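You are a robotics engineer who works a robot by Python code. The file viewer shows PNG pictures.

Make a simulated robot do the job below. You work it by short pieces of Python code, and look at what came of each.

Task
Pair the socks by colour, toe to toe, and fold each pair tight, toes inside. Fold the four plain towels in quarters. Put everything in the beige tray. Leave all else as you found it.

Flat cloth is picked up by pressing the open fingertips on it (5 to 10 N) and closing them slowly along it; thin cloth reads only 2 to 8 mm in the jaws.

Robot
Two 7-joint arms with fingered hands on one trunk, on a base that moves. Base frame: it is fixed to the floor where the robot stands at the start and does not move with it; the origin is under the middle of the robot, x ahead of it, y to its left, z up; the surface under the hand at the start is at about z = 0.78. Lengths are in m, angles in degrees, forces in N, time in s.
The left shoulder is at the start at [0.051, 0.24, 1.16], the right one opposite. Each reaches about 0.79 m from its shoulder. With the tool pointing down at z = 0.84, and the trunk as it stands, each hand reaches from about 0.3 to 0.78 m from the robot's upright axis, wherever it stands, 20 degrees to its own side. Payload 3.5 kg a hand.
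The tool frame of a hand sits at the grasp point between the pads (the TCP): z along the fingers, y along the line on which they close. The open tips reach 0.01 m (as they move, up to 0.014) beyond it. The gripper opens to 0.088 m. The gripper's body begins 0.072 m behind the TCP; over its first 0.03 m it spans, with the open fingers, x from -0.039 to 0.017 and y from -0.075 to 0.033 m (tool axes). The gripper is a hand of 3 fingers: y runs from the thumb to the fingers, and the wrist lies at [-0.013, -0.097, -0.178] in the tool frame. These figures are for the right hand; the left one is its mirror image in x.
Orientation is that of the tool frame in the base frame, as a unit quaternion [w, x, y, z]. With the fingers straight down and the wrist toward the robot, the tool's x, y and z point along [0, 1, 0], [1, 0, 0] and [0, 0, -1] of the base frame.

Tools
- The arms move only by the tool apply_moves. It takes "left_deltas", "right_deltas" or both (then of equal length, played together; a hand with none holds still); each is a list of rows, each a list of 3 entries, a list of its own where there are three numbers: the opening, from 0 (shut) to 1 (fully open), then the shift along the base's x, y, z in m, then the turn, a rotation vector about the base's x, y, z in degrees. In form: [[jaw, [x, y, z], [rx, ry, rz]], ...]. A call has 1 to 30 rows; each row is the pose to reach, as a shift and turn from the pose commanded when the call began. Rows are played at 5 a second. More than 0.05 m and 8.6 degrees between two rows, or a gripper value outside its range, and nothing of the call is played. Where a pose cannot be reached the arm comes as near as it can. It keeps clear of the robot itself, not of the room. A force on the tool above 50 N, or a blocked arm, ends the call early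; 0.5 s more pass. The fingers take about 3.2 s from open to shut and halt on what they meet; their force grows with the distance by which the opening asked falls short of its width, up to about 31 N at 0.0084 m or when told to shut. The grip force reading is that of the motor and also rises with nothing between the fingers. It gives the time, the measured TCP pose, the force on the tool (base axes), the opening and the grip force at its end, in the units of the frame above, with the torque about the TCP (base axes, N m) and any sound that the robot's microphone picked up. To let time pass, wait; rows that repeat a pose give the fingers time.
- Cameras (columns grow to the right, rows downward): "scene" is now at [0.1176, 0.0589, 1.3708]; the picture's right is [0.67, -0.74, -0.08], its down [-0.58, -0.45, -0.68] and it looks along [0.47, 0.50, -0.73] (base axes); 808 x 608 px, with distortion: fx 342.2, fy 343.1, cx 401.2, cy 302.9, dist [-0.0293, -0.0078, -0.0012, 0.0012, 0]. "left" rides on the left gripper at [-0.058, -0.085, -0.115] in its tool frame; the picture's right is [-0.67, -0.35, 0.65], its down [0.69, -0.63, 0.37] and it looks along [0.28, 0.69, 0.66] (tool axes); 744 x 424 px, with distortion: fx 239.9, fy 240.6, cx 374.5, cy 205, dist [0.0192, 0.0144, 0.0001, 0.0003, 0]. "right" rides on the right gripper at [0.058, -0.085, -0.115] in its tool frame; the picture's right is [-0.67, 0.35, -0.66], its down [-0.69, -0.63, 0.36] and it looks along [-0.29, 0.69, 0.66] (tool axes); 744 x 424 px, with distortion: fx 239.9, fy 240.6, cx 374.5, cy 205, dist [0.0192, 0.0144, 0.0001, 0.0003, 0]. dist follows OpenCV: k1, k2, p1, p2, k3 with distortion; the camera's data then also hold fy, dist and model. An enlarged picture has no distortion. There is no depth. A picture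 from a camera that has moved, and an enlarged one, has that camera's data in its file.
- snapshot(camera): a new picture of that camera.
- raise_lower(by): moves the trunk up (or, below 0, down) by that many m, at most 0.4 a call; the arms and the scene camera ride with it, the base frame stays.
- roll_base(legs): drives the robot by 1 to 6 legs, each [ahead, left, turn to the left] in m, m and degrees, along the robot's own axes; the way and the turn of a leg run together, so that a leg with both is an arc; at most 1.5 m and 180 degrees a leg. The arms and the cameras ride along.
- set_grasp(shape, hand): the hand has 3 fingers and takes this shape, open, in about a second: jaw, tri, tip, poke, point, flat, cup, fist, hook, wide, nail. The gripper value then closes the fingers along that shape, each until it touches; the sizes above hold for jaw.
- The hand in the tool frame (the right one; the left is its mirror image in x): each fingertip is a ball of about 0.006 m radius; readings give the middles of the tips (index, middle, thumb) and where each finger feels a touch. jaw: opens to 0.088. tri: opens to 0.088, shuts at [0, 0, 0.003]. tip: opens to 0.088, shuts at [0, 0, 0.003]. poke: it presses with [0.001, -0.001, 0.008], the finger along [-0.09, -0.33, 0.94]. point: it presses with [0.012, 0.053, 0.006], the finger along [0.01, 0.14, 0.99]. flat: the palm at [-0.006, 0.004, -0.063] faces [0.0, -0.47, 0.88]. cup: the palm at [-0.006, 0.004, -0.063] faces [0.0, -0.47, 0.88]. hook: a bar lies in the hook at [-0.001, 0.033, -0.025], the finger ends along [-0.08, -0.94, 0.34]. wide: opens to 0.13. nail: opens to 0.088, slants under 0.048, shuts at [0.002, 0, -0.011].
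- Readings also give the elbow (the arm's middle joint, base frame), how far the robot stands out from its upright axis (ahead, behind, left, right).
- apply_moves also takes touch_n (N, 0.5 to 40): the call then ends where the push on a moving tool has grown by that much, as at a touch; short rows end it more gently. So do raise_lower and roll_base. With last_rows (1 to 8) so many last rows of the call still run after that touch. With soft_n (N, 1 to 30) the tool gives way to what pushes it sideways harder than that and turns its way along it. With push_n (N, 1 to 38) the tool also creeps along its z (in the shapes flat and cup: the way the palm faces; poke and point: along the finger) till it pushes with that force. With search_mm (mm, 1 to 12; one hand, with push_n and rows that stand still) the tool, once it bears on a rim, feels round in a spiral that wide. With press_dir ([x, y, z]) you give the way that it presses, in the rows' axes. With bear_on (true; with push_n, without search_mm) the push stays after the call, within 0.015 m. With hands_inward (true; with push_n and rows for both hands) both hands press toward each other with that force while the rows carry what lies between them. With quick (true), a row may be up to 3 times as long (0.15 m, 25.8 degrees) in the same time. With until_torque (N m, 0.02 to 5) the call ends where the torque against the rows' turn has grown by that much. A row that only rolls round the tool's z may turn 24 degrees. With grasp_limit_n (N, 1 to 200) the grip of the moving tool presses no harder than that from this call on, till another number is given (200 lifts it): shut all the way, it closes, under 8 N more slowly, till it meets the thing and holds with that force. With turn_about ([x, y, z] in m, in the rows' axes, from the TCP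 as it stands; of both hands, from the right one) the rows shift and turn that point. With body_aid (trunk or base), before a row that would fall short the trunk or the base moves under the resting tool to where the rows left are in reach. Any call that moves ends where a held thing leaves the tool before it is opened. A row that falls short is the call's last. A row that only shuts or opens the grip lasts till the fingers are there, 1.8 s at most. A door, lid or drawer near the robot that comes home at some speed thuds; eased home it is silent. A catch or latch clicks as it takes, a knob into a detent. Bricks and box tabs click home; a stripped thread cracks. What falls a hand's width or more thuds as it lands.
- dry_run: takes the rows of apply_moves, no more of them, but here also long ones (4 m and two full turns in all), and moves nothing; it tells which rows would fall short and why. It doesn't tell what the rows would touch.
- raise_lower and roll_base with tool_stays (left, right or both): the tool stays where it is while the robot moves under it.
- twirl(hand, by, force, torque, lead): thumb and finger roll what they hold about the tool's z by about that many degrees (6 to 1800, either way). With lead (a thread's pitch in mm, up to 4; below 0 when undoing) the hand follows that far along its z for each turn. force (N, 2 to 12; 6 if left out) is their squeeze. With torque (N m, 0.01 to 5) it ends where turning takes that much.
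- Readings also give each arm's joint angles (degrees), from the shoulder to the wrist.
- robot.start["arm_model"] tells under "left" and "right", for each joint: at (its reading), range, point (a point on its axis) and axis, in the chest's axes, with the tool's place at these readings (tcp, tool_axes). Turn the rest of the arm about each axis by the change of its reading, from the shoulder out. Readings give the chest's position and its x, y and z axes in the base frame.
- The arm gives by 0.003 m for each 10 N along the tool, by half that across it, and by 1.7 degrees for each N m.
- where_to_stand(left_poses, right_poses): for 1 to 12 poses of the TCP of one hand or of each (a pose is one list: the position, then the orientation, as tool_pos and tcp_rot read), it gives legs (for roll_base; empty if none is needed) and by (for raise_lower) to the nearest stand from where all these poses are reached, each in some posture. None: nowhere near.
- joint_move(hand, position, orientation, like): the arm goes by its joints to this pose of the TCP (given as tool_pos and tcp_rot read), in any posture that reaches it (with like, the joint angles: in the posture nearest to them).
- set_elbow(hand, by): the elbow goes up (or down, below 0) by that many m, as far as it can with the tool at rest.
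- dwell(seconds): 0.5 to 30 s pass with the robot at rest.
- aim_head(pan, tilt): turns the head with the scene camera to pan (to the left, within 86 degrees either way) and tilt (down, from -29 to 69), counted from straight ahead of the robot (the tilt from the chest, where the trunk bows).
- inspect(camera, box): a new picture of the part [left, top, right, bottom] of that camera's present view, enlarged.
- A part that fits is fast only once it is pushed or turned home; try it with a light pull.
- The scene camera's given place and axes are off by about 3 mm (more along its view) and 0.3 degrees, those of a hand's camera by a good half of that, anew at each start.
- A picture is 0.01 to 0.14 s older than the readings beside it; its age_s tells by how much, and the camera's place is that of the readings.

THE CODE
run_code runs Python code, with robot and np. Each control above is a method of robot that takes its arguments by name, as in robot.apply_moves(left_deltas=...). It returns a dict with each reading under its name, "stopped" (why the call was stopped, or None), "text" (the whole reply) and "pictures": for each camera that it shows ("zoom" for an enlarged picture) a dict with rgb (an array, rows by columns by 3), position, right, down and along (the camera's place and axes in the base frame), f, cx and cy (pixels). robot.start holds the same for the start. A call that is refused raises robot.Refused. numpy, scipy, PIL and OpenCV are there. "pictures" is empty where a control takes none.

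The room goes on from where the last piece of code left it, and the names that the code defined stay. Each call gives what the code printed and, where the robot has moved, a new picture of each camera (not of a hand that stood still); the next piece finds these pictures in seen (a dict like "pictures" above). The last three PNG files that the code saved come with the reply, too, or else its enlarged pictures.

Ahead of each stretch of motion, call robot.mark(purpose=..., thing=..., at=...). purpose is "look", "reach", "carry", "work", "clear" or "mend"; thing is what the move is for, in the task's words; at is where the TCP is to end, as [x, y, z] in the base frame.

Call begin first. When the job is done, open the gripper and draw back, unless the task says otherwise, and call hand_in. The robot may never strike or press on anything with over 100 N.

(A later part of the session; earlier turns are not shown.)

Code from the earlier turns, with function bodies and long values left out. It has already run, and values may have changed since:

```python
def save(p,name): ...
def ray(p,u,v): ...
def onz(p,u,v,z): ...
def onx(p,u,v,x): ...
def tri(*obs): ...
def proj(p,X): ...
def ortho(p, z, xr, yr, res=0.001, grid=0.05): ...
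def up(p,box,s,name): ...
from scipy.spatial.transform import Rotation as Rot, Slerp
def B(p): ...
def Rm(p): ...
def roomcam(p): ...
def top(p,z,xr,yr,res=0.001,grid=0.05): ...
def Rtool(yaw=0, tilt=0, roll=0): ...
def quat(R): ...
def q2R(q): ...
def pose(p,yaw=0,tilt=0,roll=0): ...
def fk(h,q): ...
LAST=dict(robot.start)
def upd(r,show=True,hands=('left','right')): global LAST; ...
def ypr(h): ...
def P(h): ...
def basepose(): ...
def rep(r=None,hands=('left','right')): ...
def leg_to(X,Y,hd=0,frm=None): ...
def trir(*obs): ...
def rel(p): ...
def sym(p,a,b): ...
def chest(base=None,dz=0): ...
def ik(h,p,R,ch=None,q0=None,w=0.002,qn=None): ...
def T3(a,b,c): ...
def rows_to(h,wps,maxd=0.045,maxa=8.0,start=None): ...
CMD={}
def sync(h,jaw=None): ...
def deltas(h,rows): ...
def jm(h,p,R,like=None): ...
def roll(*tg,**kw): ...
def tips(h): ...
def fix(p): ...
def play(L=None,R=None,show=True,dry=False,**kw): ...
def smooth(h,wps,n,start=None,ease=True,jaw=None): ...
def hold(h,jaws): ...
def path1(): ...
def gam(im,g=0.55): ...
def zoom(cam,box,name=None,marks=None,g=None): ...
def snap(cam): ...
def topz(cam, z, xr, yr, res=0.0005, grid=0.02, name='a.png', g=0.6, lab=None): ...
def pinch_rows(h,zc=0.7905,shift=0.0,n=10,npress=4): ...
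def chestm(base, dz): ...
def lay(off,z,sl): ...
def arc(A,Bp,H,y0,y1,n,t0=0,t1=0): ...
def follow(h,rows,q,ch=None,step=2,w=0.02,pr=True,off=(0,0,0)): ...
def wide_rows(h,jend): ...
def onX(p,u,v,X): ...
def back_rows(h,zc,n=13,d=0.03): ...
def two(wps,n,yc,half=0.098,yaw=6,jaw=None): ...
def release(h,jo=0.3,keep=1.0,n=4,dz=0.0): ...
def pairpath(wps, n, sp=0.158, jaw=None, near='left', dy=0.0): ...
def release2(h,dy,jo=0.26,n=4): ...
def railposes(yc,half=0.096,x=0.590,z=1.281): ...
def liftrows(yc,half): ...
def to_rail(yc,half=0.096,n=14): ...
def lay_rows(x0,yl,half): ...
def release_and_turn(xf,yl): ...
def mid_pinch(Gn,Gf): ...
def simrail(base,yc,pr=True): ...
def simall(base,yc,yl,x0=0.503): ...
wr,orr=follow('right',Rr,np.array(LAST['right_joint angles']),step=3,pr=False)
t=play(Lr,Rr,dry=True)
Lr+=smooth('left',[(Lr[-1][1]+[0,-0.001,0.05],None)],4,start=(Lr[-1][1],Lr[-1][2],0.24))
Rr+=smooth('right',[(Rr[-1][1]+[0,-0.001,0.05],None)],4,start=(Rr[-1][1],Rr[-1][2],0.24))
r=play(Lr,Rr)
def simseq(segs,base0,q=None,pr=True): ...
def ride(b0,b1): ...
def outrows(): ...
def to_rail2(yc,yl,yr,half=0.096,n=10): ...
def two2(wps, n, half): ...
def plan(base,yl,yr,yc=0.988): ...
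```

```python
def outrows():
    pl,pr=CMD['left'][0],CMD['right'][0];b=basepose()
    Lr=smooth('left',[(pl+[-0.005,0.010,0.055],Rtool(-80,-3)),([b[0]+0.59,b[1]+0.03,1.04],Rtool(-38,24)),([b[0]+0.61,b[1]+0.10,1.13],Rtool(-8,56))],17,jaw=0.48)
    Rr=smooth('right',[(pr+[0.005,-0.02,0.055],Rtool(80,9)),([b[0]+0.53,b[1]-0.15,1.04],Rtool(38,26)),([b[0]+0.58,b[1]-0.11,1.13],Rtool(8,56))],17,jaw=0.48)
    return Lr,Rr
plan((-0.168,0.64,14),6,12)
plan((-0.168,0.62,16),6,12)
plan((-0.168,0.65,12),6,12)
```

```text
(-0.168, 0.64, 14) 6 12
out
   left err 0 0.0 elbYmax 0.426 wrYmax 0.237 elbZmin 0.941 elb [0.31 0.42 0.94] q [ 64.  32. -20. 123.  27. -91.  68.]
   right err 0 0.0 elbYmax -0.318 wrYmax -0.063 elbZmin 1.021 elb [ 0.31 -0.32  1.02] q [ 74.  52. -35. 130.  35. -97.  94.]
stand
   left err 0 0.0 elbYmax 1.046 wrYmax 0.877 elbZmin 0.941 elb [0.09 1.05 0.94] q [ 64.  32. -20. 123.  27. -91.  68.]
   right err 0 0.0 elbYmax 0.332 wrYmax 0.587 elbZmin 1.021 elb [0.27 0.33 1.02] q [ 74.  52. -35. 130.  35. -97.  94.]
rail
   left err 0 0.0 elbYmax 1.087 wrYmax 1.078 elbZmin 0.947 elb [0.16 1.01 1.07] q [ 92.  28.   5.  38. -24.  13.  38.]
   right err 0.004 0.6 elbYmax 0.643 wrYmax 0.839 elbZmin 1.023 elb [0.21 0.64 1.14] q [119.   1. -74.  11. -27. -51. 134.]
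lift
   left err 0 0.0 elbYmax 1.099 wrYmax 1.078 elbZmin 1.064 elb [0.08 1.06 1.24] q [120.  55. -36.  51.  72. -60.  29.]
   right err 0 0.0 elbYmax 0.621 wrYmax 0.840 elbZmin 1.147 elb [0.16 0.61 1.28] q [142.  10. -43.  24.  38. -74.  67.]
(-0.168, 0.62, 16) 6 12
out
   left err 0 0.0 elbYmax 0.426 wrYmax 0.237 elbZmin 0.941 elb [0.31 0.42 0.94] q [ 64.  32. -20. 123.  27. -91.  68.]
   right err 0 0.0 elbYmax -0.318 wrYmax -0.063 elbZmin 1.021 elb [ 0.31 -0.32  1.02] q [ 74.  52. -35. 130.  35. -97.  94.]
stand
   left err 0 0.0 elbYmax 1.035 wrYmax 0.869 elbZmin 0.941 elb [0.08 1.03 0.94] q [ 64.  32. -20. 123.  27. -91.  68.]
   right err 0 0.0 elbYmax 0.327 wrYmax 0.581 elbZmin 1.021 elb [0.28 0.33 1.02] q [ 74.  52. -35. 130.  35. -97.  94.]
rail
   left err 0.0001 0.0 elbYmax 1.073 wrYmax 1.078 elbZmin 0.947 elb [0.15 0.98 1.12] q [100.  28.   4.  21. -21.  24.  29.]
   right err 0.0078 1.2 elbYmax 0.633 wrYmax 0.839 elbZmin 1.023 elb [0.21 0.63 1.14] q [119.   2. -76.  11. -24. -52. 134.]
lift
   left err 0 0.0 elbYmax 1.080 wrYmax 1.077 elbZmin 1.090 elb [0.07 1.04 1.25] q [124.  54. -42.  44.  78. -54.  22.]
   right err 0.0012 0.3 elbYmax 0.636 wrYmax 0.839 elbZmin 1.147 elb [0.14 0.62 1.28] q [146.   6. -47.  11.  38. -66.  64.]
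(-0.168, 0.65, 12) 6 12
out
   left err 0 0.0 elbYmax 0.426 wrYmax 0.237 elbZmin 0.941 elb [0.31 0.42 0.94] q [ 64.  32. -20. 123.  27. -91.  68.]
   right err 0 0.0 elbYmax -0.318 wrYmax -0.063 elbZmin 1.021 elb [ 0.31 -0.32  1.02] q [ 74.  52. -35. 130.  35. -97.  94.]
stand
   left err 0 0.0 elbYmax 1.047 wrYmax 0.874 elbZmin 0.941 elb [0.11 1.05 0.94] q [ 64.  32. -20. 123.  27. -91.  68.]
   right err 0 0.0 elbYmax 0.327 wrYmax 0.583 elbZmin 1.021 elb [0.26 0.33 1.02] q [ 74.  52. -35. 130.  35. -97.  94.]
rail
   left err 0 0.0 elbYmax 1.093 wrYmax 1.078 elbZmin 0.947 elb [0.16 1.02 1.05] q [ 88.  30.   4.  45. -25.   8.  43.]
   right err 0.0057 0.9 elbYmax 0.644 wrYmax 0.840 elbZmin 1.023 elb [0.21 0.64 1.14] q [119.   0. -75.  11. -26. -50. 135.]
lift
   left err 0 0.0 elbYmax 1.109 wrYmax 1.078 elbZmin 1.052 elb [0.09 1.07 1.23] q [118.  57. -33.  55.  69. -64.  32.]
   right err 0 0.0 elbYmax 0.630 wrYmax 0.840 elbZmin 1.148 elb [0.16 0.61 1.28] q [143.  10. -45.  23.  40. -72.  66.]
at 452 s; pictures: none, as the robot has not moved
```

```python
plan((-0.168,0.655,17),7,14)
plan((-0.168,0.66,15),7,14)
plan((-0.165,0.645,19),7,14)
```

```text
(-0.168, 0.655, 17) 7 14
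out
   left err 0 0.0 elbYmax 0.426 wrYmax 0.237 elbZmin 0.941 elb [0.31 0.42 0.94] q [ 64.  32. -20. 123.  27. -91.  68.]
   right err 0 0.0 elbYmax -0.318 wrYmax -0.063 elbZmin 1.021 elb [ 0.31 -0.32  1.02] q [ 74.  52. -35. 130.  35. -97.  94.]
stand
   left err 0 0.0 elbYmax 1.074 wrYmax 0.911 elbZmin 0.941 elb [0.07 1.07 0.94] q [ 64.  32. -20. 123.  27. -91.  68.]
   right err 0 0.0 elbYmax 0.370 wrYmax 0.623 elbZmin 1.021 elb [0.29 0.37 1.02] q [ 74.  52. -35. 130.  35. -97.  94.]
rail
   left err 0 0.0 elbYmax 1.100 wrYmax 1.075 elbZmin 0.947 elb [0.15 1.   1.08] q [ 96.  20.  14.  32. -33.  16.  34.]
   right err 0 0.0 elbYmax 0.598 wrYmax 0.837 elbZmin 1.023 elb [0.27 0.6  1.13] q [109.  18. -62.  42. -27. -60. 122.]
lift
   left err 0 0.0 elbYmax 1.096 wrYmax 1.075 elbZmin 1.071 elb [0.09 1.06 1.23] q [120.  47. -29.  49.  64. -62.  30.]
   right err 0 0.0 elbYmax 0.601 wrYmax 0.834 elbZmin 1.130 elb [0.22 0.6  1.26] q [133.  20. -38.  45.  38. -86.  69.]
(-0.168, 0.66, 15) 7 14
out
   left err 0 0.0 elbYmax 0.426 wrYmax 0.237 elbZmin 0.941 elb [0.31 0.42 0.94] q [ 64.  32. -20. 123.  27. -91.  68.]
   right err 0 0.0 elbYmax -0.318 wrYmax -0.063 elbZmin 1.021 elb [ 0.31 -0.32  1.02] q [ 74.  52. -35. 130.  35. -97.  94.]
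stand
   left err 0 0.0 elbYmax 1.071 wrYmax 0.903 elbZmin 0.941 elb [0.09 1.07 0.94] q [ 64.  32. -20. 123.  27. -91.  68.]
   right err 0 0.0 elbYmax 0.360 wrYmax 0.614 elbZmin 1.021 elb [0.28 0.36 1.02] q [ 74.  52. -35. 130.  35. -97.  94.]
rail
   left err 0 0.0 elbYmax 1.102 wrYmax 1.075 elbZmin 0.947 elb [0.16 1.01 1.06] q [ 92.  22.  11.  40. -33.  10.  40.]
   right err 0 0.0 elbYmax 0.605 wrYmax 0.837 elbZmin 1.023 elb [0.26 0.6  1.13] q [111.  15. -63.  37. -28. -58. 125.]
lift
   left err 0 0.0 elbYmax 1.105 wrYmax 1.075 elbZmin 1.058 elb [0.09 1.07 1.23] q [119.  50. -29.  53.  64. -65.  32.]
   right err 0 0.0 elbYmax 0.601 wrYmax 0.834 elbZmin 1.133 elb [0.21 0.6  1.26] q [135.  18. -38.  43.  38. -83.  69.]
(-0.165, 0.645, 19) 7 14
out
   left err 0 0.0 elbYmax 0.426 wrYmax 0.237 elbZmin 0.941 elb [0.31 0.42 0.94] q [ 64.  32. -20. 123.  27. -91.  68.]
   right err 0 0.0 elbYmax -0.318 wrYmax -0.063 elbZmin 1.021 elb [ 0.31 -0.32  1.02] q [ 74.  52. -35. 130.  35. -97.  94.]
stand
   left err 0 0.0 elbYmax 1.072 wrYmax 0.913 elbZmin 0.941 elb [0.06 1.07 0.94] q [ 64.  32. -20. 123.  27. -91.  68.]
   right err 0 0.0 elbYmax 0.376 wrYmax 0.628 elbZmin 1.021 elb [0.3  0.38 1.02] q [ 74.  52. -35. 130.  35. -97.  94.]
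rail
   left err 0.0001 0.0 elbYmax 1.094 wrYmax 1.075 elbZmin 0.947 elb [0.15 0.99 1.11] q [102.  20.  15.  22. -29.  22.  26.]
   right err 0 0.0 elbYmax 0.592 wrYmax 0.836 elbZmin 1.024 elb [0.28 0.59 1.13] q [108.  20. -62.  45. -26. -62. 120.]
lift
   left err 0 0.0 elbYmax 1.086 wrYmax 1.074 elbZmin 1.083 elb [0.08 1.05 1.24] q [122.  45. -30.  45.  66. -59.  27.]
   right err 0 0.0 elbYmax 0.600 wrYmax 0.834 elbZmin 1.127 elb [0.22 0.6  1.26] q [133.  20. -37.  47.  37. -88.  70.]
at 452 s; pictures: none, as the robot has not moved
```

```python
Lr,Rr=outrows()
t=play(Lr,Rr,dry=True)
if 'short' not in t:
    robot.mark(purpose='clear',thing='teal towel',at=list(B(Rr[-1][1])))
    r=play(Lr,Rr)
    topz('scene',0.81,(0.33,0.70),(-0.17,0.30),res=0.0006)
```

```text
['every row is in reach']
  left p [0.572  0.1868 1.13  ] ytr [-8.3 55.7  0.3] F [0.7 2.4 2.2] open 0.0403 grip 0.1 q [66.9, 36.3, -23.2, 123.0, 28.7, -92.2, 73.7] elb [0.32 0.43 0.96]
  right p [ 0.5417 -0.0225  1.1306] ytr [ 7.9 56.   0.2] F [-1.  -0.6 -0.8] open 0.0415 grip 0.0 q [75.8, 55.5, -38.2, 130.9, 36.0, -96.7, 97.3] elb [ 0.31 -0.33  1.04]
  t 456.6 base [-0.038  0.087 -0.1  ] chest [0.007 0.086 1.08 ] pitch 13.2 out [0.64, 0.26, 0.42, 0.48]
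   left joints allow a turn about the tool's z of : [300.0, -80.0]
   right joints allow a turn about the tool's z of : [100.0, -310.0]
at 457 s; pictures: scene, right, left, a.png
```

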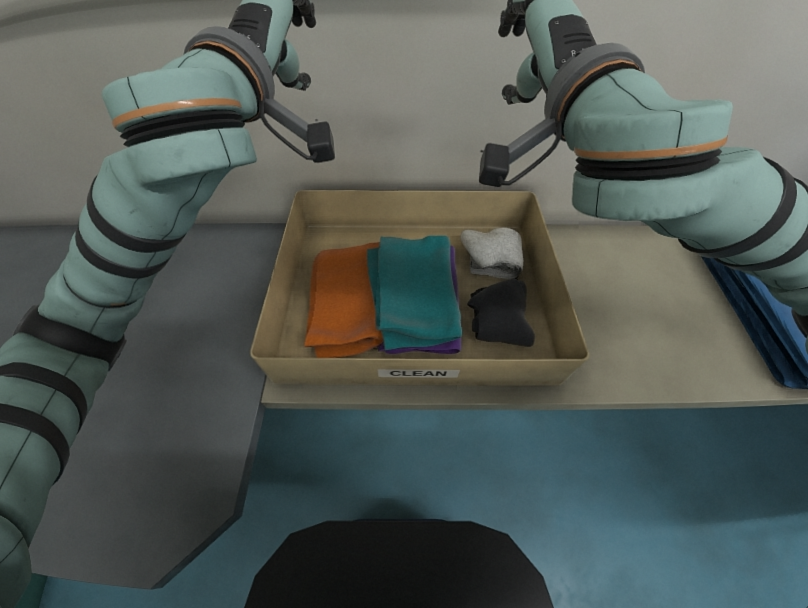

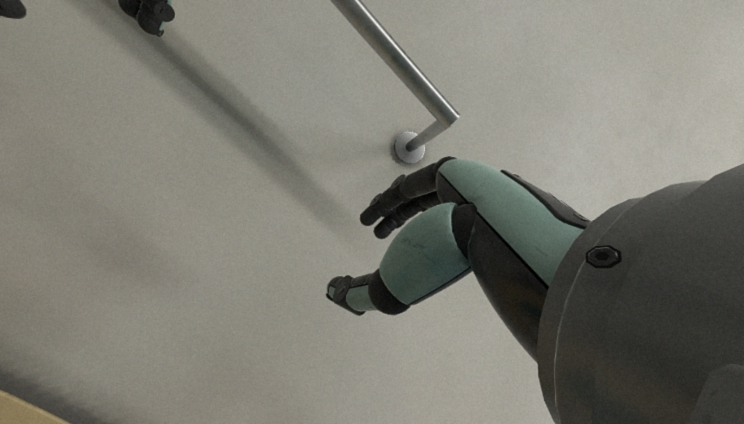

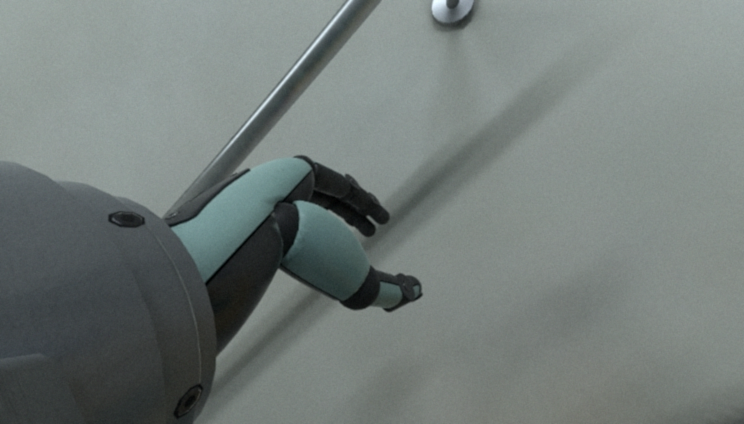

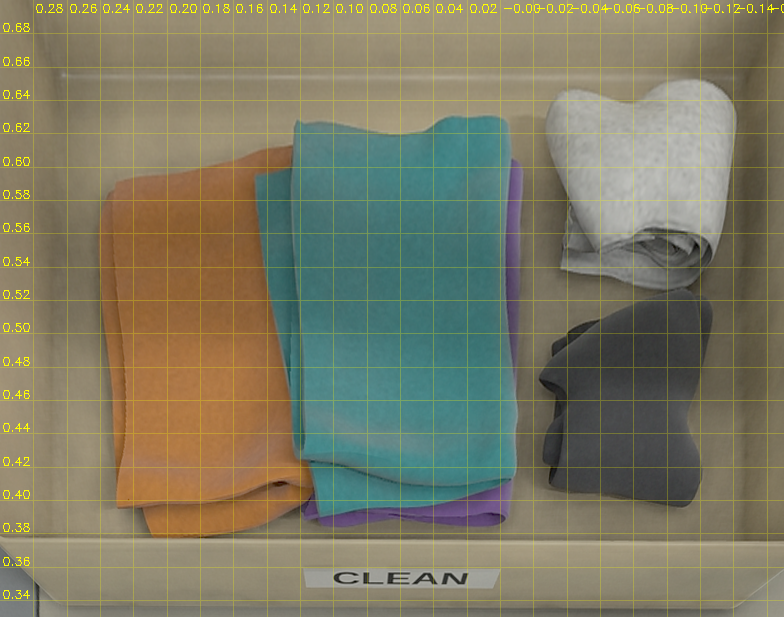

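```python
robot.mark(purpose='reach',thing='pink towel',at=list(B([0.59,0.892,1.281])))
r=roll((-0.175,0.087,0),(-0.175,0.42,0),(-0.168,0.645,17))
r=robot.aim_head(pan=12,tilt=15);upd(r,False)
print(Rm(LAST['left_elbow']))
```

```text
left p [0.3849 0.9259 1.1301] ytr [ 9.1 55.8 -0.1] F [1.7 1.8 2.6] open 0.0406 grip 0.1 q [66.8, 36.3, -23.2, 123.0, 28.4, -91.9, 73.7] elb [0.07 1.09 0.96]
  right p [0.4171 0.7166 1.1307] ytr [24.8 56.   0.2] F [ 0.1 -0.6 -1. ] open 0.0415 grip 0.1 q [75.8, 55.5, -38.2, 130.9, 36.0, -96.8, 97.3] elb [0.28 0.36 1.04]
  t 461.7 base [-0.167  0.655 17.3  ] chest [-0.126  0.663  1.08 ] pitch 13.2 out [0.64, 0.26, 0.42, 0.48]
[0.06730684 1.08664382 0.96      ]
at 463 s; pictures: scene, right, left
```

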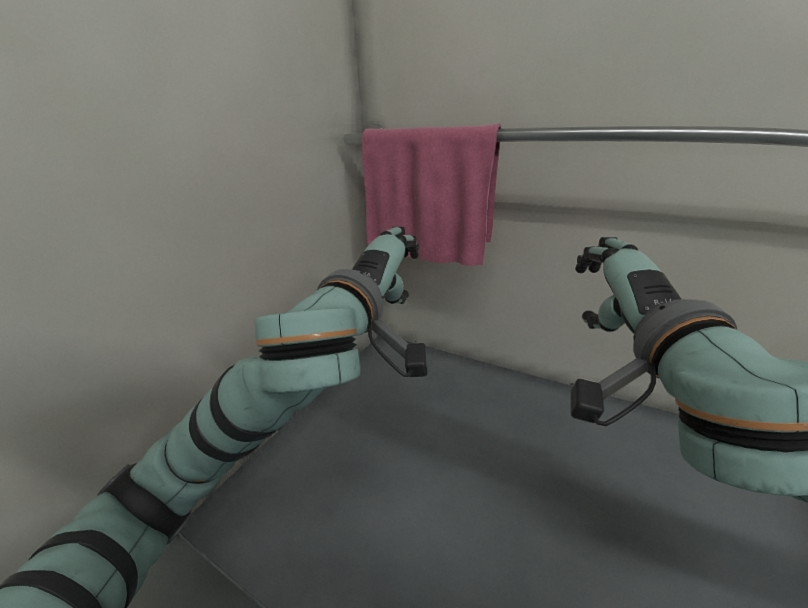

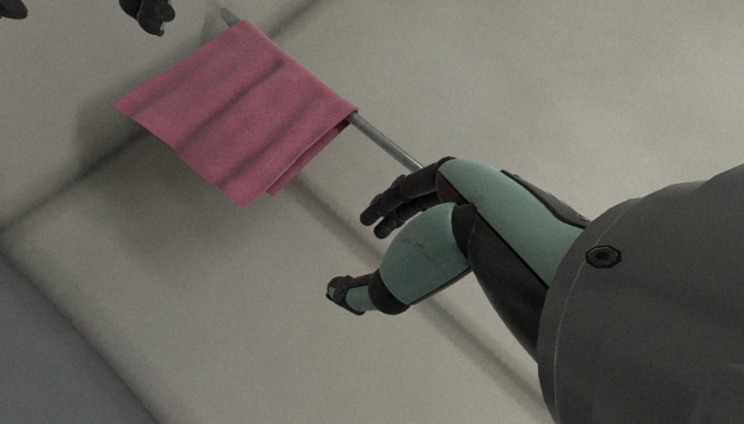

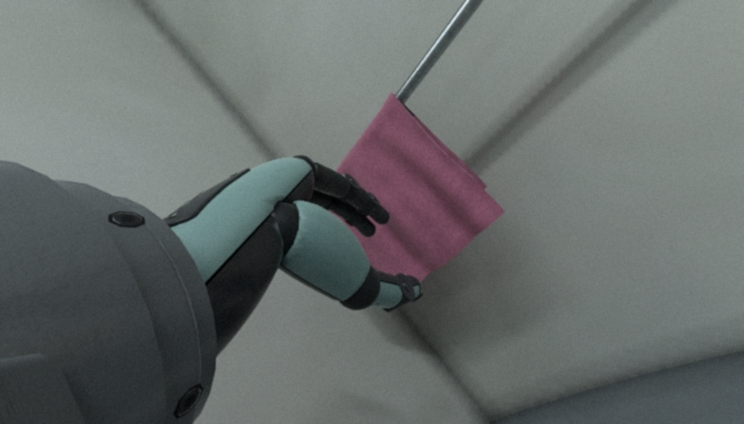

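```python
zp=zoom('scene',(330,105,530,285),'a.png',g=0.7,marks=[[0.58,y,1.287] for y in (0.87,1.106)]+[[0.593,0.80,1.281]])
zr=zoom('right',(190,0,440,190),'b.png',g=0.7,marks=[[0.58,y,1.287] for y in (0.87,1.106)]+[[0.593,0.80,1.281]])
s=snap('scene')
print('table left-front', Rm(onz(s,178,533,0.782)))
yc=0.988
def to_rail3(yc,yl=7,yr=14,half=0.096,n=12):
    PL,PR=railposes(yc,half);RL_=Rtool(yl,90);RR_=Rtool(yr,90)
    pl=CMD['left'][0];A=PL-RL_[:,2]*0.05
    Lr=smooth('left',[(pl+(A-pl)*[0.62,0.35,0.55],Rtool(yl+3,74)),(A,RL_)],n,jaw=0.48);Rr=smooth('right',[(PR-RR_[:,2]*0.05,RR_)],n,jaw=0.48)
    Lr+=smooth('left',[(PL,RL_)],5,start=(Lr[-1][1],RL_,0.48));Rr+=smooth('right',[(PR,RR_)],5,start=(Rr[-1][1],RR_,0.48))
    return Lr,Rr
Lr,Rr=to_rail3(yc)
w,o=follow('left',Lr,np.array(LAST['left_joint angles']),step=1)
t=play(Lr,Rr,dry=True)
```

```text
table left-front [0.09696075 1.18098454 0.782     ]
   [0.396 0.929 1.139] [ 67.5  37.1 -23.7 120.2  25.7 -87.4  73.1] 0.0 0.0 [0.07 1.09 0.96]
   [0.416 0.937 1.155] [ 69.5  37.8 -24.6 115.4  21.2 -80.5  72.3] 0.0 0.0 [0.08 1.09 0.97]
   [0.435 0.946 1.171] [ 71.3  38.4 -25.3 110.6  16.6 -73.6  71.9] 0.0 0.0 [0.08 1.09 0.98]
   [0.453 0.956 1.186] [ 72.9  38.9 -25.8 105.7  11.8 -66.7  71.9] 0.0 0.0 [0.08 1.09 0.99]
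   [0.469 0.968 1.201] [ 74.5  39.1 -26.1 100.7   6.6 -60.   72.3] 0.0 0.0 [0.09 1.09 1.  ]
   [0.483 0.981 1.215] [ 75.8  39.  -26.1  95.6   1.2 -53.3  73.2] 0.0 0.0 [0.09 1.09 1.01]
   [0.496 0.995 1.228] [ 77.2  39.1 -25.6  90.3  -4.1 -45.8  74.3] 0.0 0.0 [0.09 1.09 1.01]
   [0.509 1.012 1.242] [ 78.4  38.8 -24.5  84.4 -10.3 -37.9  75.7] 0.0 0.0 [0.1  1.09 1.02]
   [0.52  1.031 1.255] [ 79.6  37.7 -22.1  77.9 -18.1 -29.4  77.4] 0.0 0.0 [0.1  1.08 1.02]
   [0.53  1.052 1.267] [ 80.8  35.1 -17.2  70.6 -28.2 -19.6  78.5] 0.0 0.0 [0.11 1.07 1.02]
   [0.537 1.069 1.276] [ 81.9  31.6 -10.2  64.4 -37.5 -10.7  77.2] 0.0 0.0 [0.12 1.06 1.03]
   [0.54  1.078 1.281] [ 82.8  29.   -4.9  60.8 -42.6  -5.2  74.9] 0.0 0.0 [0.12 1.05 1.03]
   [0.548 1.079 1.281] [ 84.2  26.7  -1.6  57.5 -45.6  -2.1  72.6] 0.0 0.0 [0.13 1.04 1.03]
   [0.561 1.08  1.281] [ 87.4  22.6   5.8  50.8 -49.5   4.1  65.4] 0.0 0.0 [0.14 1.02 1.04]
   [0.575 1.082 1.281] [ 91.5  19.4  14.1  42.8 -51.1  10.5  55.1] 0.0 0.0 [0.15 1.   1.06]
   [0.585 1.083 1.281] [ 95.5  18.1  20.4  35.2 -51.   15.7  45.7] 0.0 0.0 [0.15 0.99 1.08]
   [0.59  1.084 1.281] [ 98.1  18.   24.1  30.  -50.5  18.9  39.6] 0.0 0.0 [0.15 0.99 1.09]
   [0.59  1.084 1.281] [ 98.1  18.   24.1  29.9 -50.5  18.9  39.6] 0.0 0.0 [0.15 0.99 1.09]
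['every row is in reach']
at 463 s; pictures: scene, a.png, b.png
```

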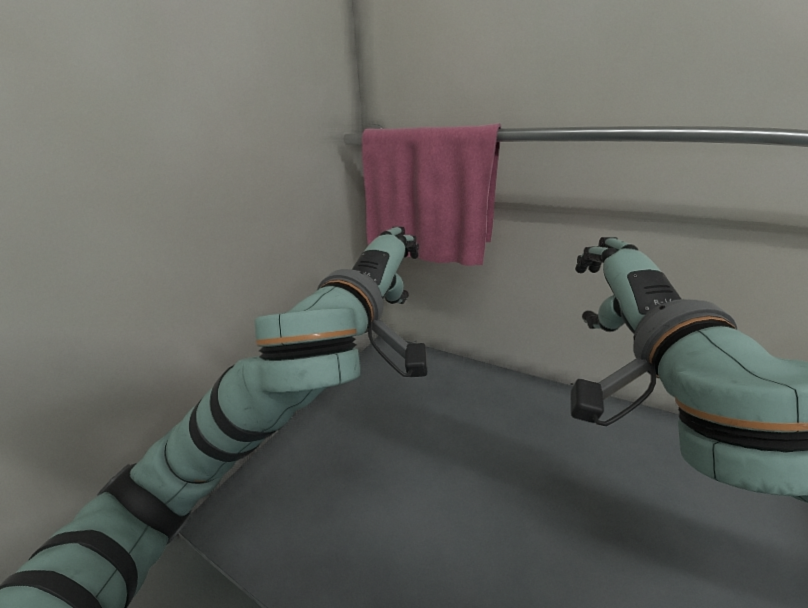

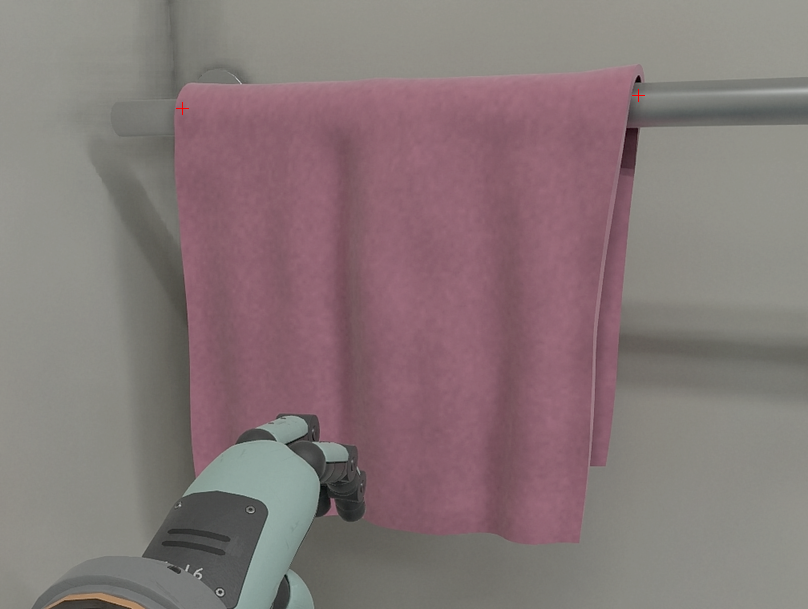

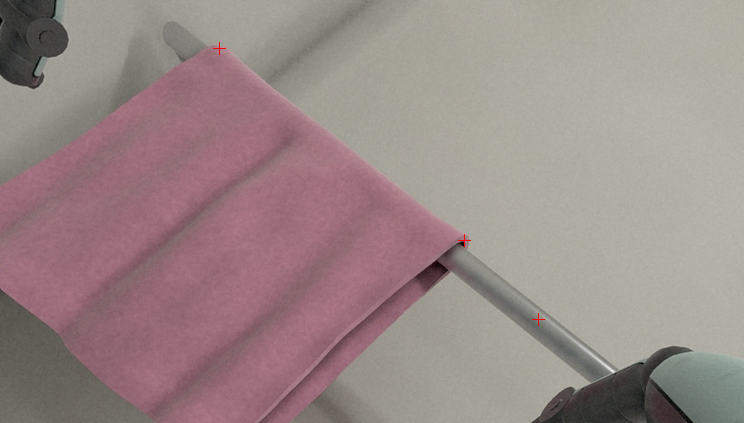

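```python
yc=0.990
Lr,Rr=to_rail3(yc)
t=play(Lr,Rr,dry=True)
if 'short' not in t:
    r=play(Lr,Rr)
    z=zoom('scene',(300,70,560,250),'a.png',g=0.7)
```

```text
['every row is in reach']
  left p [0.5932 1.0872 1.281 ] ytr [ 7.1 90.   0. ] F [2.9 1.7 3.5] open 0.0409 grip 0.0 q [99.6, 17.0, 30.0, 28.3, -57.7, 21.0, 39.6] elb [0.15 0.98 1.1 ]
  right p [0.5905 0.8937 1.2805] ytr [14.3 90.   0. ] F [ 1.5  1.  -1.3] open 0.0415 grip 0.2 q [109.5, 18.0, -61.8, 41.3, -27.6, -59.2, 122.5] elb [0.27 0.6  1.13]
  t 467.5 base [-0.167  0.655 17.3  ] chest [-0.125  0.664  1.081] pitch 13.2 out [0.87, 0.26, 0.3, 0.3]
   left joints allow a turn about the tool's z of : [10.0, -40.0]
   right joints allow a turn about the tool's z of : [20.0, -120.0]
at 469 s; pictures: scene, right, left, a.png
```

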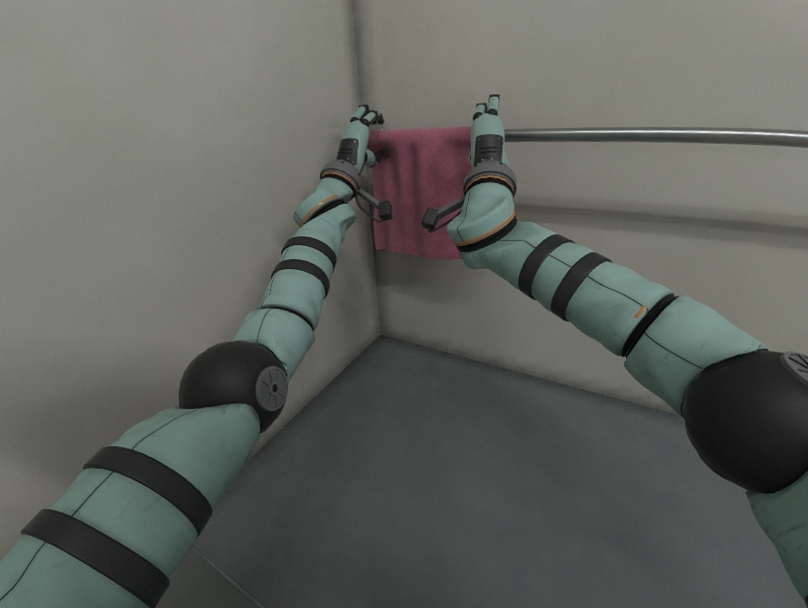

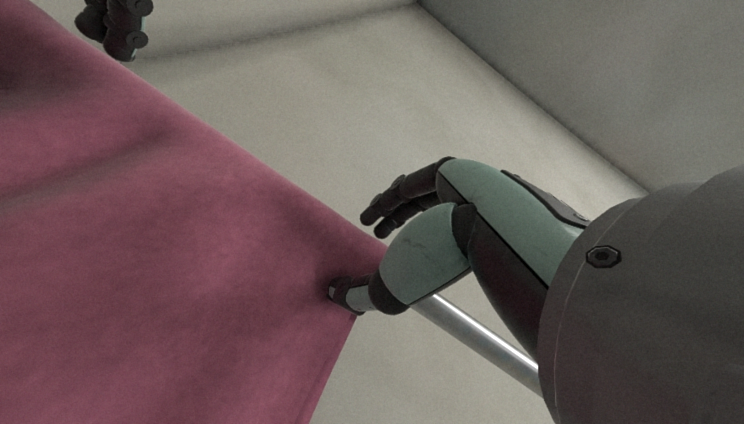

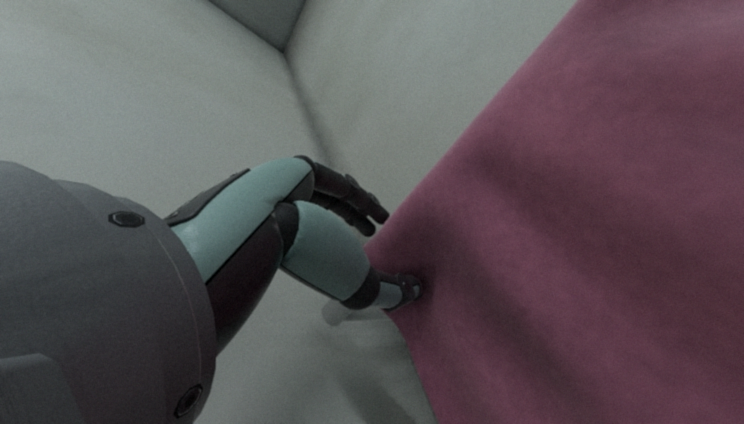

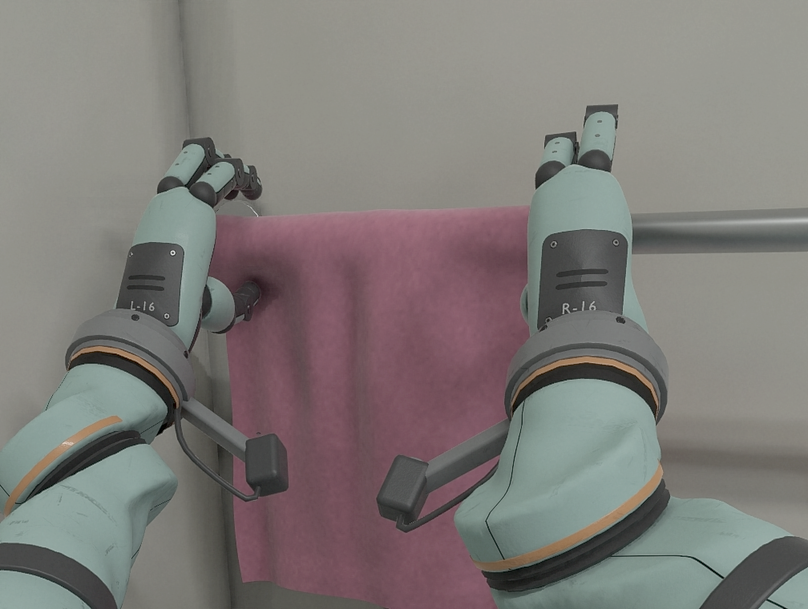

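```python
robot.mark(purpose='work',thing='pink towel',at=list(B([0.56,yc-0.096,1.2795])))
sync('left',0.48)
p,R,j=CMD['left'];p1=np.array([0.590,p[1]-0.001,p[2]])
r=play([(0.42,p1,R),(0,p1,R),(0,p1,R)],hold('right',[0.42,0,0]),grasp_limit_n=9)
r=play(back_rows('left',1.2795),back_rows('right',1.2795),grasp_limit_n=12)
z=zoom('left',(250,130,550,350),'a.png',g=0.7)
z=zoom('right',(200,130,500,350),'b.png',g=0.7)
```

```text
left p [0.5878 1.0857 1.2823] ytr [ 179.8   89.8 -172.6] F [1.2 1.2 4.7] open 0.0151 grip 9.4 q [97.8, 16.7, 27.4, 32.1, -58.2, 18.9, 44.0] elb [0.15 0.98 1.09]
  right p [0.5886 0.8936 1.2823] ytr [14.4 90.   0. ] F [ 0.1 -0.3  1.7] open 0.0128 grip 8.9 q [109.6, 17.9, -61.9, 40.9, -27.7, -59.0, 122.7] elb [0.26 0.6  1.13]
  t 471.2 base [-0.167  0.655 17.3  ] chest [-0.127  0.664  1.081] pitch 13.1 out [0.86, 0.26, 0.3, 0.3]
   left_mean force : [1.27, 1.54, 4.94]
   right_mean force : [0.67, 0.28, 2.06]
   left joints allow a turn about the tool's z of : [20.0, -40.0]
   right joints allow a turn about the tool's z of : [20.0, -120.0]
  left p [0.5561 1.0858 1.2794] ytr [ 7.1 90.   0. ] F [2.9 1.1 4.1] open 0.0043 grip 12.2 q [85.8, 24.1, 3.3, 54.0, -54.4, 1.8, 74.2] elb [0.13 1.03 1.04]
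  right p [0.5592 0.8939 1.2791] ytr [14.3 90.   0. ] F [ 1.5  0.7 -1.3] open 0.0038 grip 11.6 q [105.9, 21.2, -58.3, 55.1, -23.4, -66.3, 115.5] elb [0.28 0.58 1.12]
  t 475.3 base [-0.167  0.655 17.3  ] chest [-0.125  0.665  1.081] pitch 13.2 out [0.83, 0.26, 0.33, 0.3]
   left joints allow a turn about the tool's z of : [70.0, -140.0]
   right joints allow a turn about the tool's z of : [40.0, -140.0]
at 476 s; pictures: scene, right, left, a.png, b.png
```

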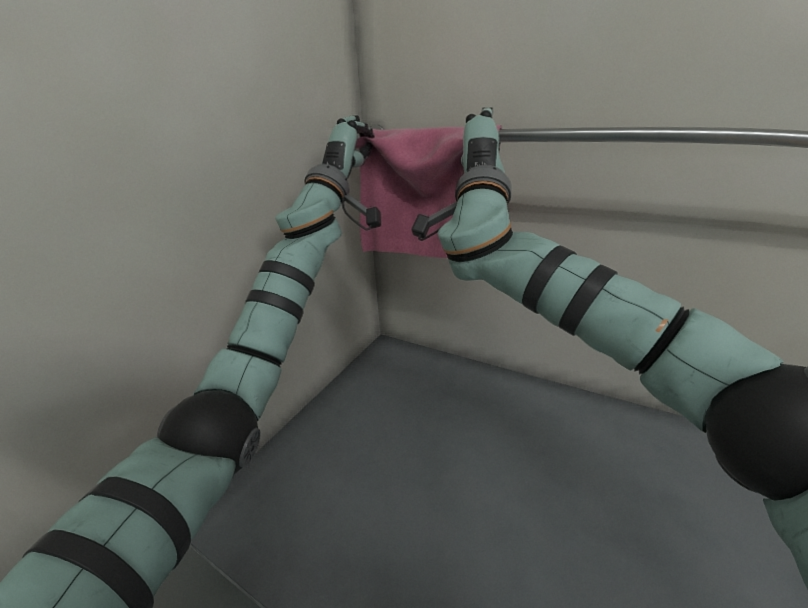

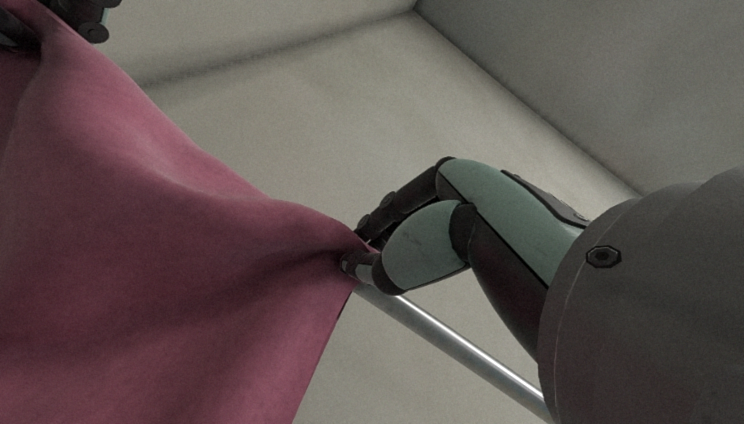

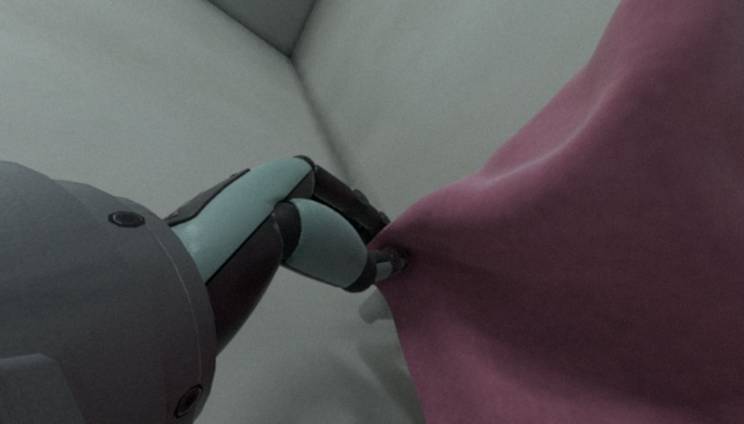

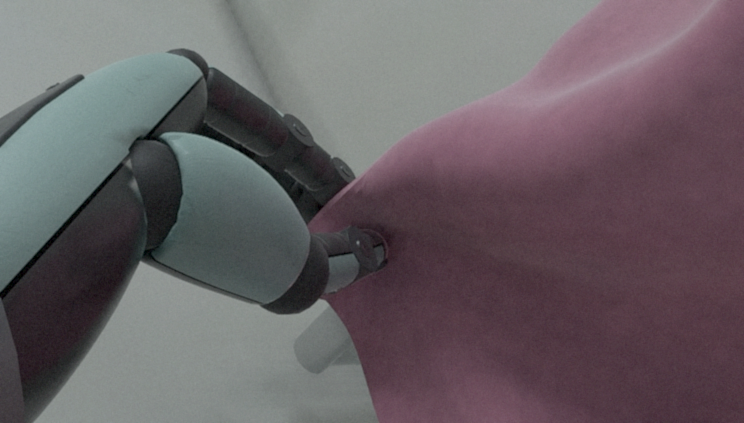

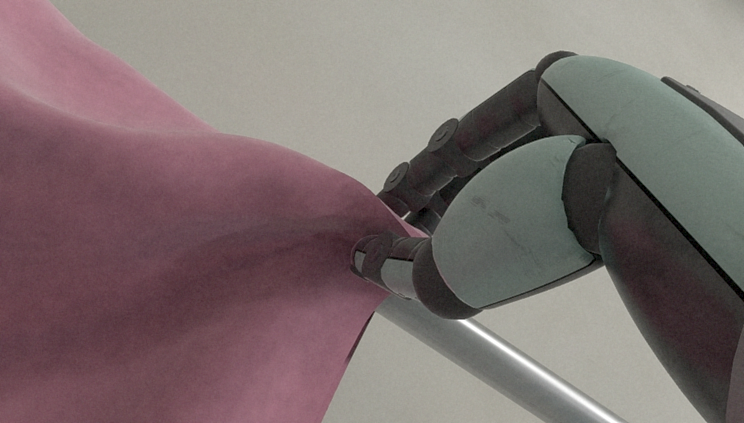

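```python
for wps in ([(0.52,1.345,79,yc-0.008,7,14),(0.49,1.405,66,yc-0.02,7,14),(0.465,1.44,56,yc-0.035,7,14)],
            [(0.52,1.345,79,yc-0.012,11,16),(0.49,1.405,66,yc-0.028,13,19),(0.465,1.44,56,yc-0.045,13,20)]):
    Lr,Rr=two2(wps,12,0.1015)
    w,o=follow('left',Lr,np.array(LAST['left_joint angles']),step=1)
    t=play(Lr,Rr,dry=True)
```

```text
[0.554 1.086 1.289] [ 86.8  29.6  -6.   54.2 -46.5  -3.2  78.8] 0.0 0.0 [0.13 1.05 1.05]
   [0.543 1.086 1.306] [ 89.4  39.4 -21.8  58.6 -26.3 -12.8  80.4] 0.0 0.0 [0.11 1.08 1.07]
   [0.533 1.085 1.323] [ 93.3  46.2 -32.1  61.7 -10.9 -18.5  79.5] 0.0 0.0 [0.1 1.1 1.1]
   [0.523 1.084 1.339] [ 98.1  51.3 -40.2  63.6   2.1 -22.3  77.4] 0.0 0.0 [0.09 1.11 1.13]
   [0.515 1.082 1.356] [103.7  55.2 -48.   64.3  15.1 -24.9  74. ] 0.0 0.0 [0.07 1.11 1.16]
   [0.507 1.08  1.372] [110.   57.8 -55.1  63.8  28.3 -27.   68.8] 0.0 0.0 [0.06 1.11 1.19]
   [0.499 1.076 1.388] [115.8  59.  -60.7  62.3  41.6 -29.2  61.8] 0.0 0.0 [0.06 1.11 1.21]
   [0.492 1.072 1.402] [120.5  59.1 -63.7  60.2  54.2 -32.5  53.9] 0.0 0.0 [0.05 1.1  1.23]
   [0.483 1.068 1.415] [124.   58.4 -64.3  57.6  64.7 -37.1  46.8] 0.0 0.0 [0.05 1.09 1.24]
   [0.475 1.063 1.428] [127.   57.1 -63.8  54.5  72.9 -42.7  41.4] 0.0 0.0 [0.05 1.08 1.25]
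   [0.468 1.059 1.436] [129.2  55.9 -63.3  51.8  77.8 -47.1  38.3] 0.0 0.0 [0.05 1.07 1.26]
   [0.465 1.056 1.44 ] [130.4  55.2 -63.   50.2  80.1 -49.5  37. ] 0.0 0.0 [0.05 1.07 1.27]
   [0.465 1.056 1.44 ] [130.4  55.2 -63.   50.2  80.1 -49.5  37. ] 0.0 0.0 [0.05 1.07 1.27]
['every row is in reach']
   [0.554 1.086 1.289] [ 86.8  29.4  -6.   54.5 -46.1  -4.1  78.3] 0.0 0.0 [0.13 1.04 1.05]
   [0.543 1.084 1.306] [ 89.1  38.3 -20.6  59.4 -25.1 -15.1  78. ] 0.0 0.0 [0.11 1.07 1.07]
   [0.533 1.083 1.323] [ 92.5  44.  -28.9  62.9  -9.9 -22.5  75.5] 0.0 0.0 [0.1  1.09 1.1 ]
   [0.523 1.08  1.339] [ 96.2  47.8 -34.4  65.1   2.5 -28.4  72.4] 0.0 0.0 [0.09 1.1  1.12]
   [0.514 1.078 1.356] [100.5  50.6 -38.7  66.1  14.1 -33.2  68.5] 0.0 0.0 [0.09 1.1  1.14]
   [0.507 1.074 1.372] [104.9  52.2 -41.9  65.8  24.9 -37.7  64.1] 0.0 0.0 [0.08 1.1  1.16]
   [0.499 1.069 1.388] [109.2  52.8 -43.8  64.5  34.3 -42.3  59.6] 0.0 0.0 [0.08 1.1  1.18]
   [0.492 1.065 1.402] [113.1  52.5 -44.8  62.6  42.4 -47.2  55.5] 0.0 0.0 [0.08 1.09 1.2 ]
   [0.483 1.059 1.415] [116.8  51.9 -45.   60.1  49.6 -52.   51.6] 0.0 0.0 [0.08 1.08 1.22]
   [0.475 1.054 1.427] [120.3  50.8 -44.8  57.1  55.8 -57.   48.3] 0.0 0.0 [0.08 1.07 1.23]
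   [0.469 1.049 1.436] [122.9  49.8 -44.5  54.5  59.8 -60.8  46.3] 0.0 0.0 [0.08 1.06 1.24]
   [0.465 1.046 1.44 ] [124.4  49.2 -44.4  52.9  61.7 -62.8  45.3] 0.0 0.0 [0.08 1.06 1.25]
   [0.465 1.046 1.44 ] [124.4  49.2 -44.4  52.9  61.7 -62.8  45.3] 0.0 0.0 [0.08 1.06 1.25]
['every row is in reach']
at 476 s; pictures: scene
```

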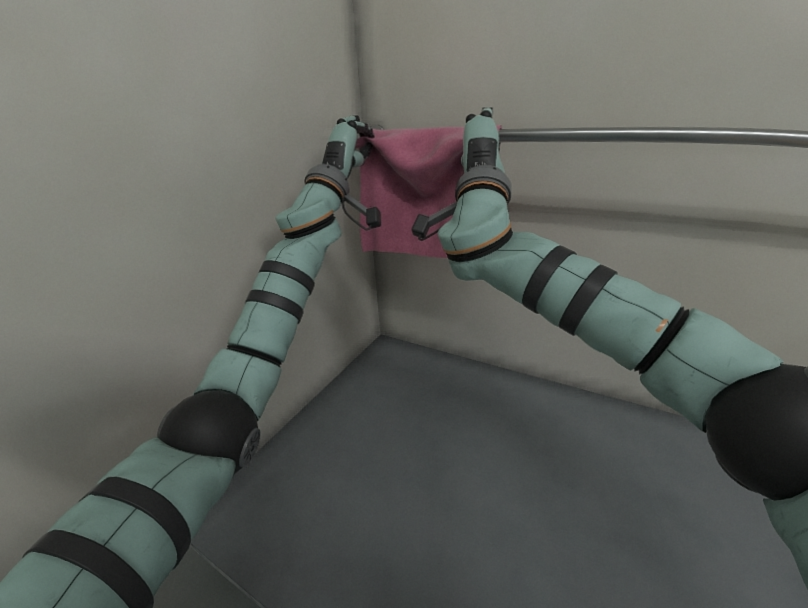

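```python
for wps in ([(0.545,1.345,80,yc-0.015,11,15),(0.51,1.41,67,yc-0.04,13,17),(0.47,1.445,56,yc-0.07,13,18)],
            [(0.54,1.345,78,yc-0.02,14,16),(0.505,1.41,66,yc-0.045,16,19),(0.47,1.445,56,yc-0.07,15,20)]):
    Lr,Rr=two2(wps,13,0.1015)
    w,o=follow('left',Lr,np.array(LAST['left_joint angles']),step=1)
    t=play(Lr,Rr,dry=True)
print(LAST['trunk travel left (down, up)'])
```

```text
[0.559 1.085 1.29 ] [ 87.8  27.3  -2.7  52.1 -50.   -1.7  77.4] 0.0 0.0 [0.13 1.04 1.05]
   [0.555 1.083 1.307] [ 91.   34.8 -17.3  53.7 -32.2 -11.1  78.5] 0.0 0.0 [0.12 1.06 1.08]
   [0.551 1.081 1.325] [ 95.   39.7 -27.1  55.  -17.1 -17.8  76.5] 0.0 0.0 [0.12 1.07 1.1 ]
   [0.546 1.077 1.341] [ 99.1  43.  -34.   55.8  -4.5 -23.   73.3] 0.0 0.0 [0.11 1.08 1.13]
   [0.54  1.073 1.357] [103.5  45.5 -39.5  56.2   7.7 -27.3  69.2] 0.0 0.0 [0.11 1.08 1.15]
   [0.533 1.068 1.373] [107.6  47.1 -43.5  56.3  19.  -31.6  64.6] 0.0 0.0 [0.1  1.08 1.17]
   [0.525 1.062 1.389] [111.4  48.  -45.8  56.2  28.8 -36.2  60.1] 0.0 0.0 [0.1  1.07 1.19]
   [0.515 1.055 1.403] [114.8  48.2 -46.8  55.7  36.9 -41.2  56.2] 0.0 0.0 [0.09 1.07 1.2 ]
   [0.506 1.049 1.415] [117.8  48.1 -47.   54.9  43.9 -46.4  52.9] 0.0 0.0 [0.09 1.06 1.22]
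   [0.496 1.041 1.426] [120.6  47.7 -46.7  53.9  50.  -51.7  50.3] 0.0 0.0 [0.09 1.06 1.23]
   [0.484 1.032 1.435] [123.3  47.1 -46.2  52.9  55.1 -57.3  48.6] 0.0 0.0 [0.08 1.05 1.24]
   [0.475 1.025 1.442] [125.3  46.7 -45.7  52.1  58.5 -61.6  48. ] 0.0 0.0 [0.08 1.05 1.25]
   [0.47  1.022 1.445] [126.3  46.4 -45.5  51.7  60.2 -64.   47.8] 0.0 0.0 [0.08 1.04 1.25]
   [0.47  1.022 1.445] [126.3  46.4 -45.5  51.7  60.2 -64.   47.8] 0.0 0.0 [0.08 1.04 1.25]
['every row is in reach']
   [0.558 1.085 1.288] [ 87.4  27.3  -3.   52.7 -49.5  -2.5  77.3] 0.0 0.0 [0.13 1.04 1.05]
   [0.555 1.082 1.303] [ 90.   34.3 -16.7  55.2 -31.1 -12.9  77.1] 0.0 0.0 [0.12 1.06 1.07]
   [0.55  1.079 1.318] [ 93.4  38.6 -24.9  57.2 -16.4 -20.6  74.1] 0.0 0.0 [0.12 1.07 1.09]
   [0.545 1.075 1.333] [ 96.8  41.2 -30.   58.6  -4.6 -27.   70.4] 0.0 0.0 [0.11 1.07 1.11]
   [0.539 1.071 1.348] [100.3  42.8 -33.2  59.2   5.4 -32.7  66.6] 0.0 0.0 [0.11 1.07 1.13]
   [0.532 1.066 1.364] [103.8  44.  -35.4  59.3  15.  -37.4  62.5] 0.0 0.0 [0.11 1.07 1.15]
   [0.523 1.06  1.381] [107.3  44.5 -36.6  58.9  23.2 -42.3  58.7] 0.0 0.0 [0.11 1.07 1.17]
   [0.514 1.053 1.396] [110.6  44.5 -36.9  58.2  30.2 -47.5  55.5] 0.0 0.0 [0.11 1.06 1.18]
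   [0.505 1.046 1.41 ] [113.8  44.2 -36.7  57.   35.9 -52.8  53. ] 0.0 0.0 [0.1  1.06 1.2 ]
   [0.495 1.039 1.422] [116.9  43.7 -36.2  55.5  41.9 -57.7  50.1] 0.0 0.0 [0.1  1.05 1.21]
   [0.484 1.031 1.434] [119.9  43.1 -35.4  53.8  47.  -63.   48.1] 0.0 0.0 [0.1  1.04 1.23]
   [0.475 1.025 1.441] [122.2  42.5 -34.8  52.4  50.4 -67.   47.1] 0.0 0.0 [0.1  1.04 1.24]
   [0.47  1.021 1.445] [123.4  42.2 -34.5  51.6  52.1 -69.2  46.7] 0.0 0.0 [0.1  1.03 1.24]
   [0.47  1.021 1.445] [123.4  42.2 -34.5  51.6  52.1 -69.2  46.7] 0.0 0.0 [0.1  1.03 1.24]
['every row is in reach']
[-0.162, 0.293]
at 476 s; pictures: scene
```

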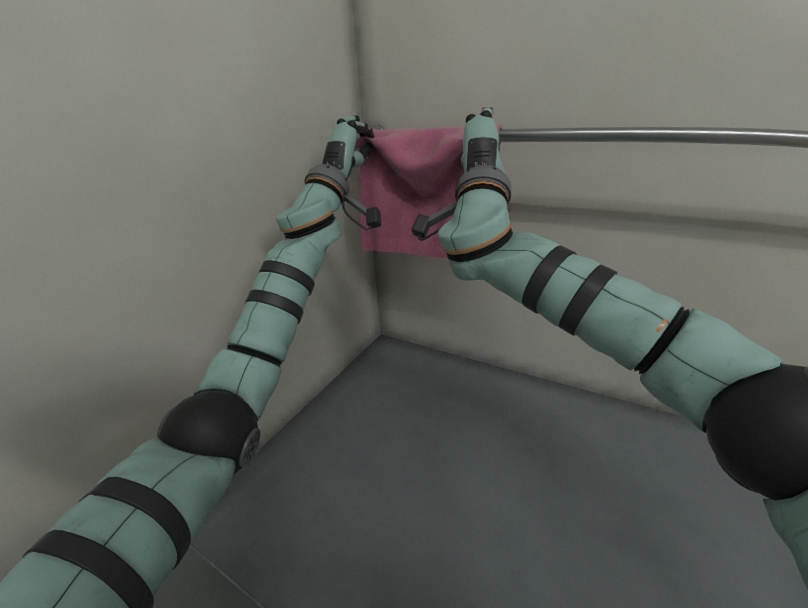

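```python
Lr,Rr=two2([(0.545,1.345,80,yc-0.016,11,15),(0.51,1.41,67,yc-0.04,13,17),(0.47,1.445,56,yc-0.068,13,18)],13,0.1015)
robot.mark(purpose='carry',thing='pink towel',at=list(B(Rr[-1][1])))
r=play(Lr[:3],Rr[:3],grasp_limit_n=22)
w,o=follow('left',Lr[3:],np.array(LAST['left_joint angles']),step=1,pr=False)
print([float(a[3][1]) for a in o])
if max(a[3][1] for a in o)<1.10:
    r=play(Lr[3:],Rr[3:])
```

```text
left p [0.5464 1.0793 1.3244] ytr [ 9.  83.4  0.7] F [2.  1.6 2.1] open 0.0006 grip 23.1 q [96.5, 43.8, -34.6, 58.2, -17.9, -21.4, 86.6] elb [0.1  1.08 1.11]
  right p [0.551  0.8792 1.3236] ytr [13.9 83.6  0.9] F [ 1.7  1.4 -1.1] open 0.0006 grip 22.3 q [110.9, 25.6, -55.6, 60.2, -7.2, -65.6, 102.6] elb [0.28 0.56 1.15]
  t 478.0 base [-0.167  0.655 17.3  ] chest [-0.125  0.665  1.079] pitch 13.3 out [0.82, 0.26, 0.41, 0.3]
   left joints allow a turn about the tool's z of : [60.0, -100.0]
   right joints allow a turn about the tool's z of : [40.0, -90.0]
[1.08, 1.08, 1.08, 1.08, 1.07, 1.07, 1.06, 1.05, 1.05, 1.05, 1.05]
  left p [0.4664 1.0225 1.4452] ytr [12.6 56.1  0. ] F [1.7 0.4 3.2] open 0.0 grip 22.4 q [132.1, 50.6, -60.8, 52.8, 68.2, -58.9, 51.5] elb [0.06 1.05 1.27]
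  right p [0.4699 0.821  1.4452] ytr [18.4 56.1 -0.2] F [ 0.7  0.9 -1.1] open 0.0003 grip 21.7 q [129.8, 29.9, -38.6, 57.5, 47.3, -86.8, 67.6] elb [0.24 0.55 1.26]
  t 481.9 base [-0.167  0.655 17.3  ] chest [-0.125  0.665  1.079] pitch 13.3 out [0.73, 0.26, 0.39, 0.3]
   left joints allow a turn about the tool's z of : [40.0, -50.0]
   right joints allow a turn about the tool's z of : [40.0, -60.0]
at 482 s; pictures: scene, right, left
```

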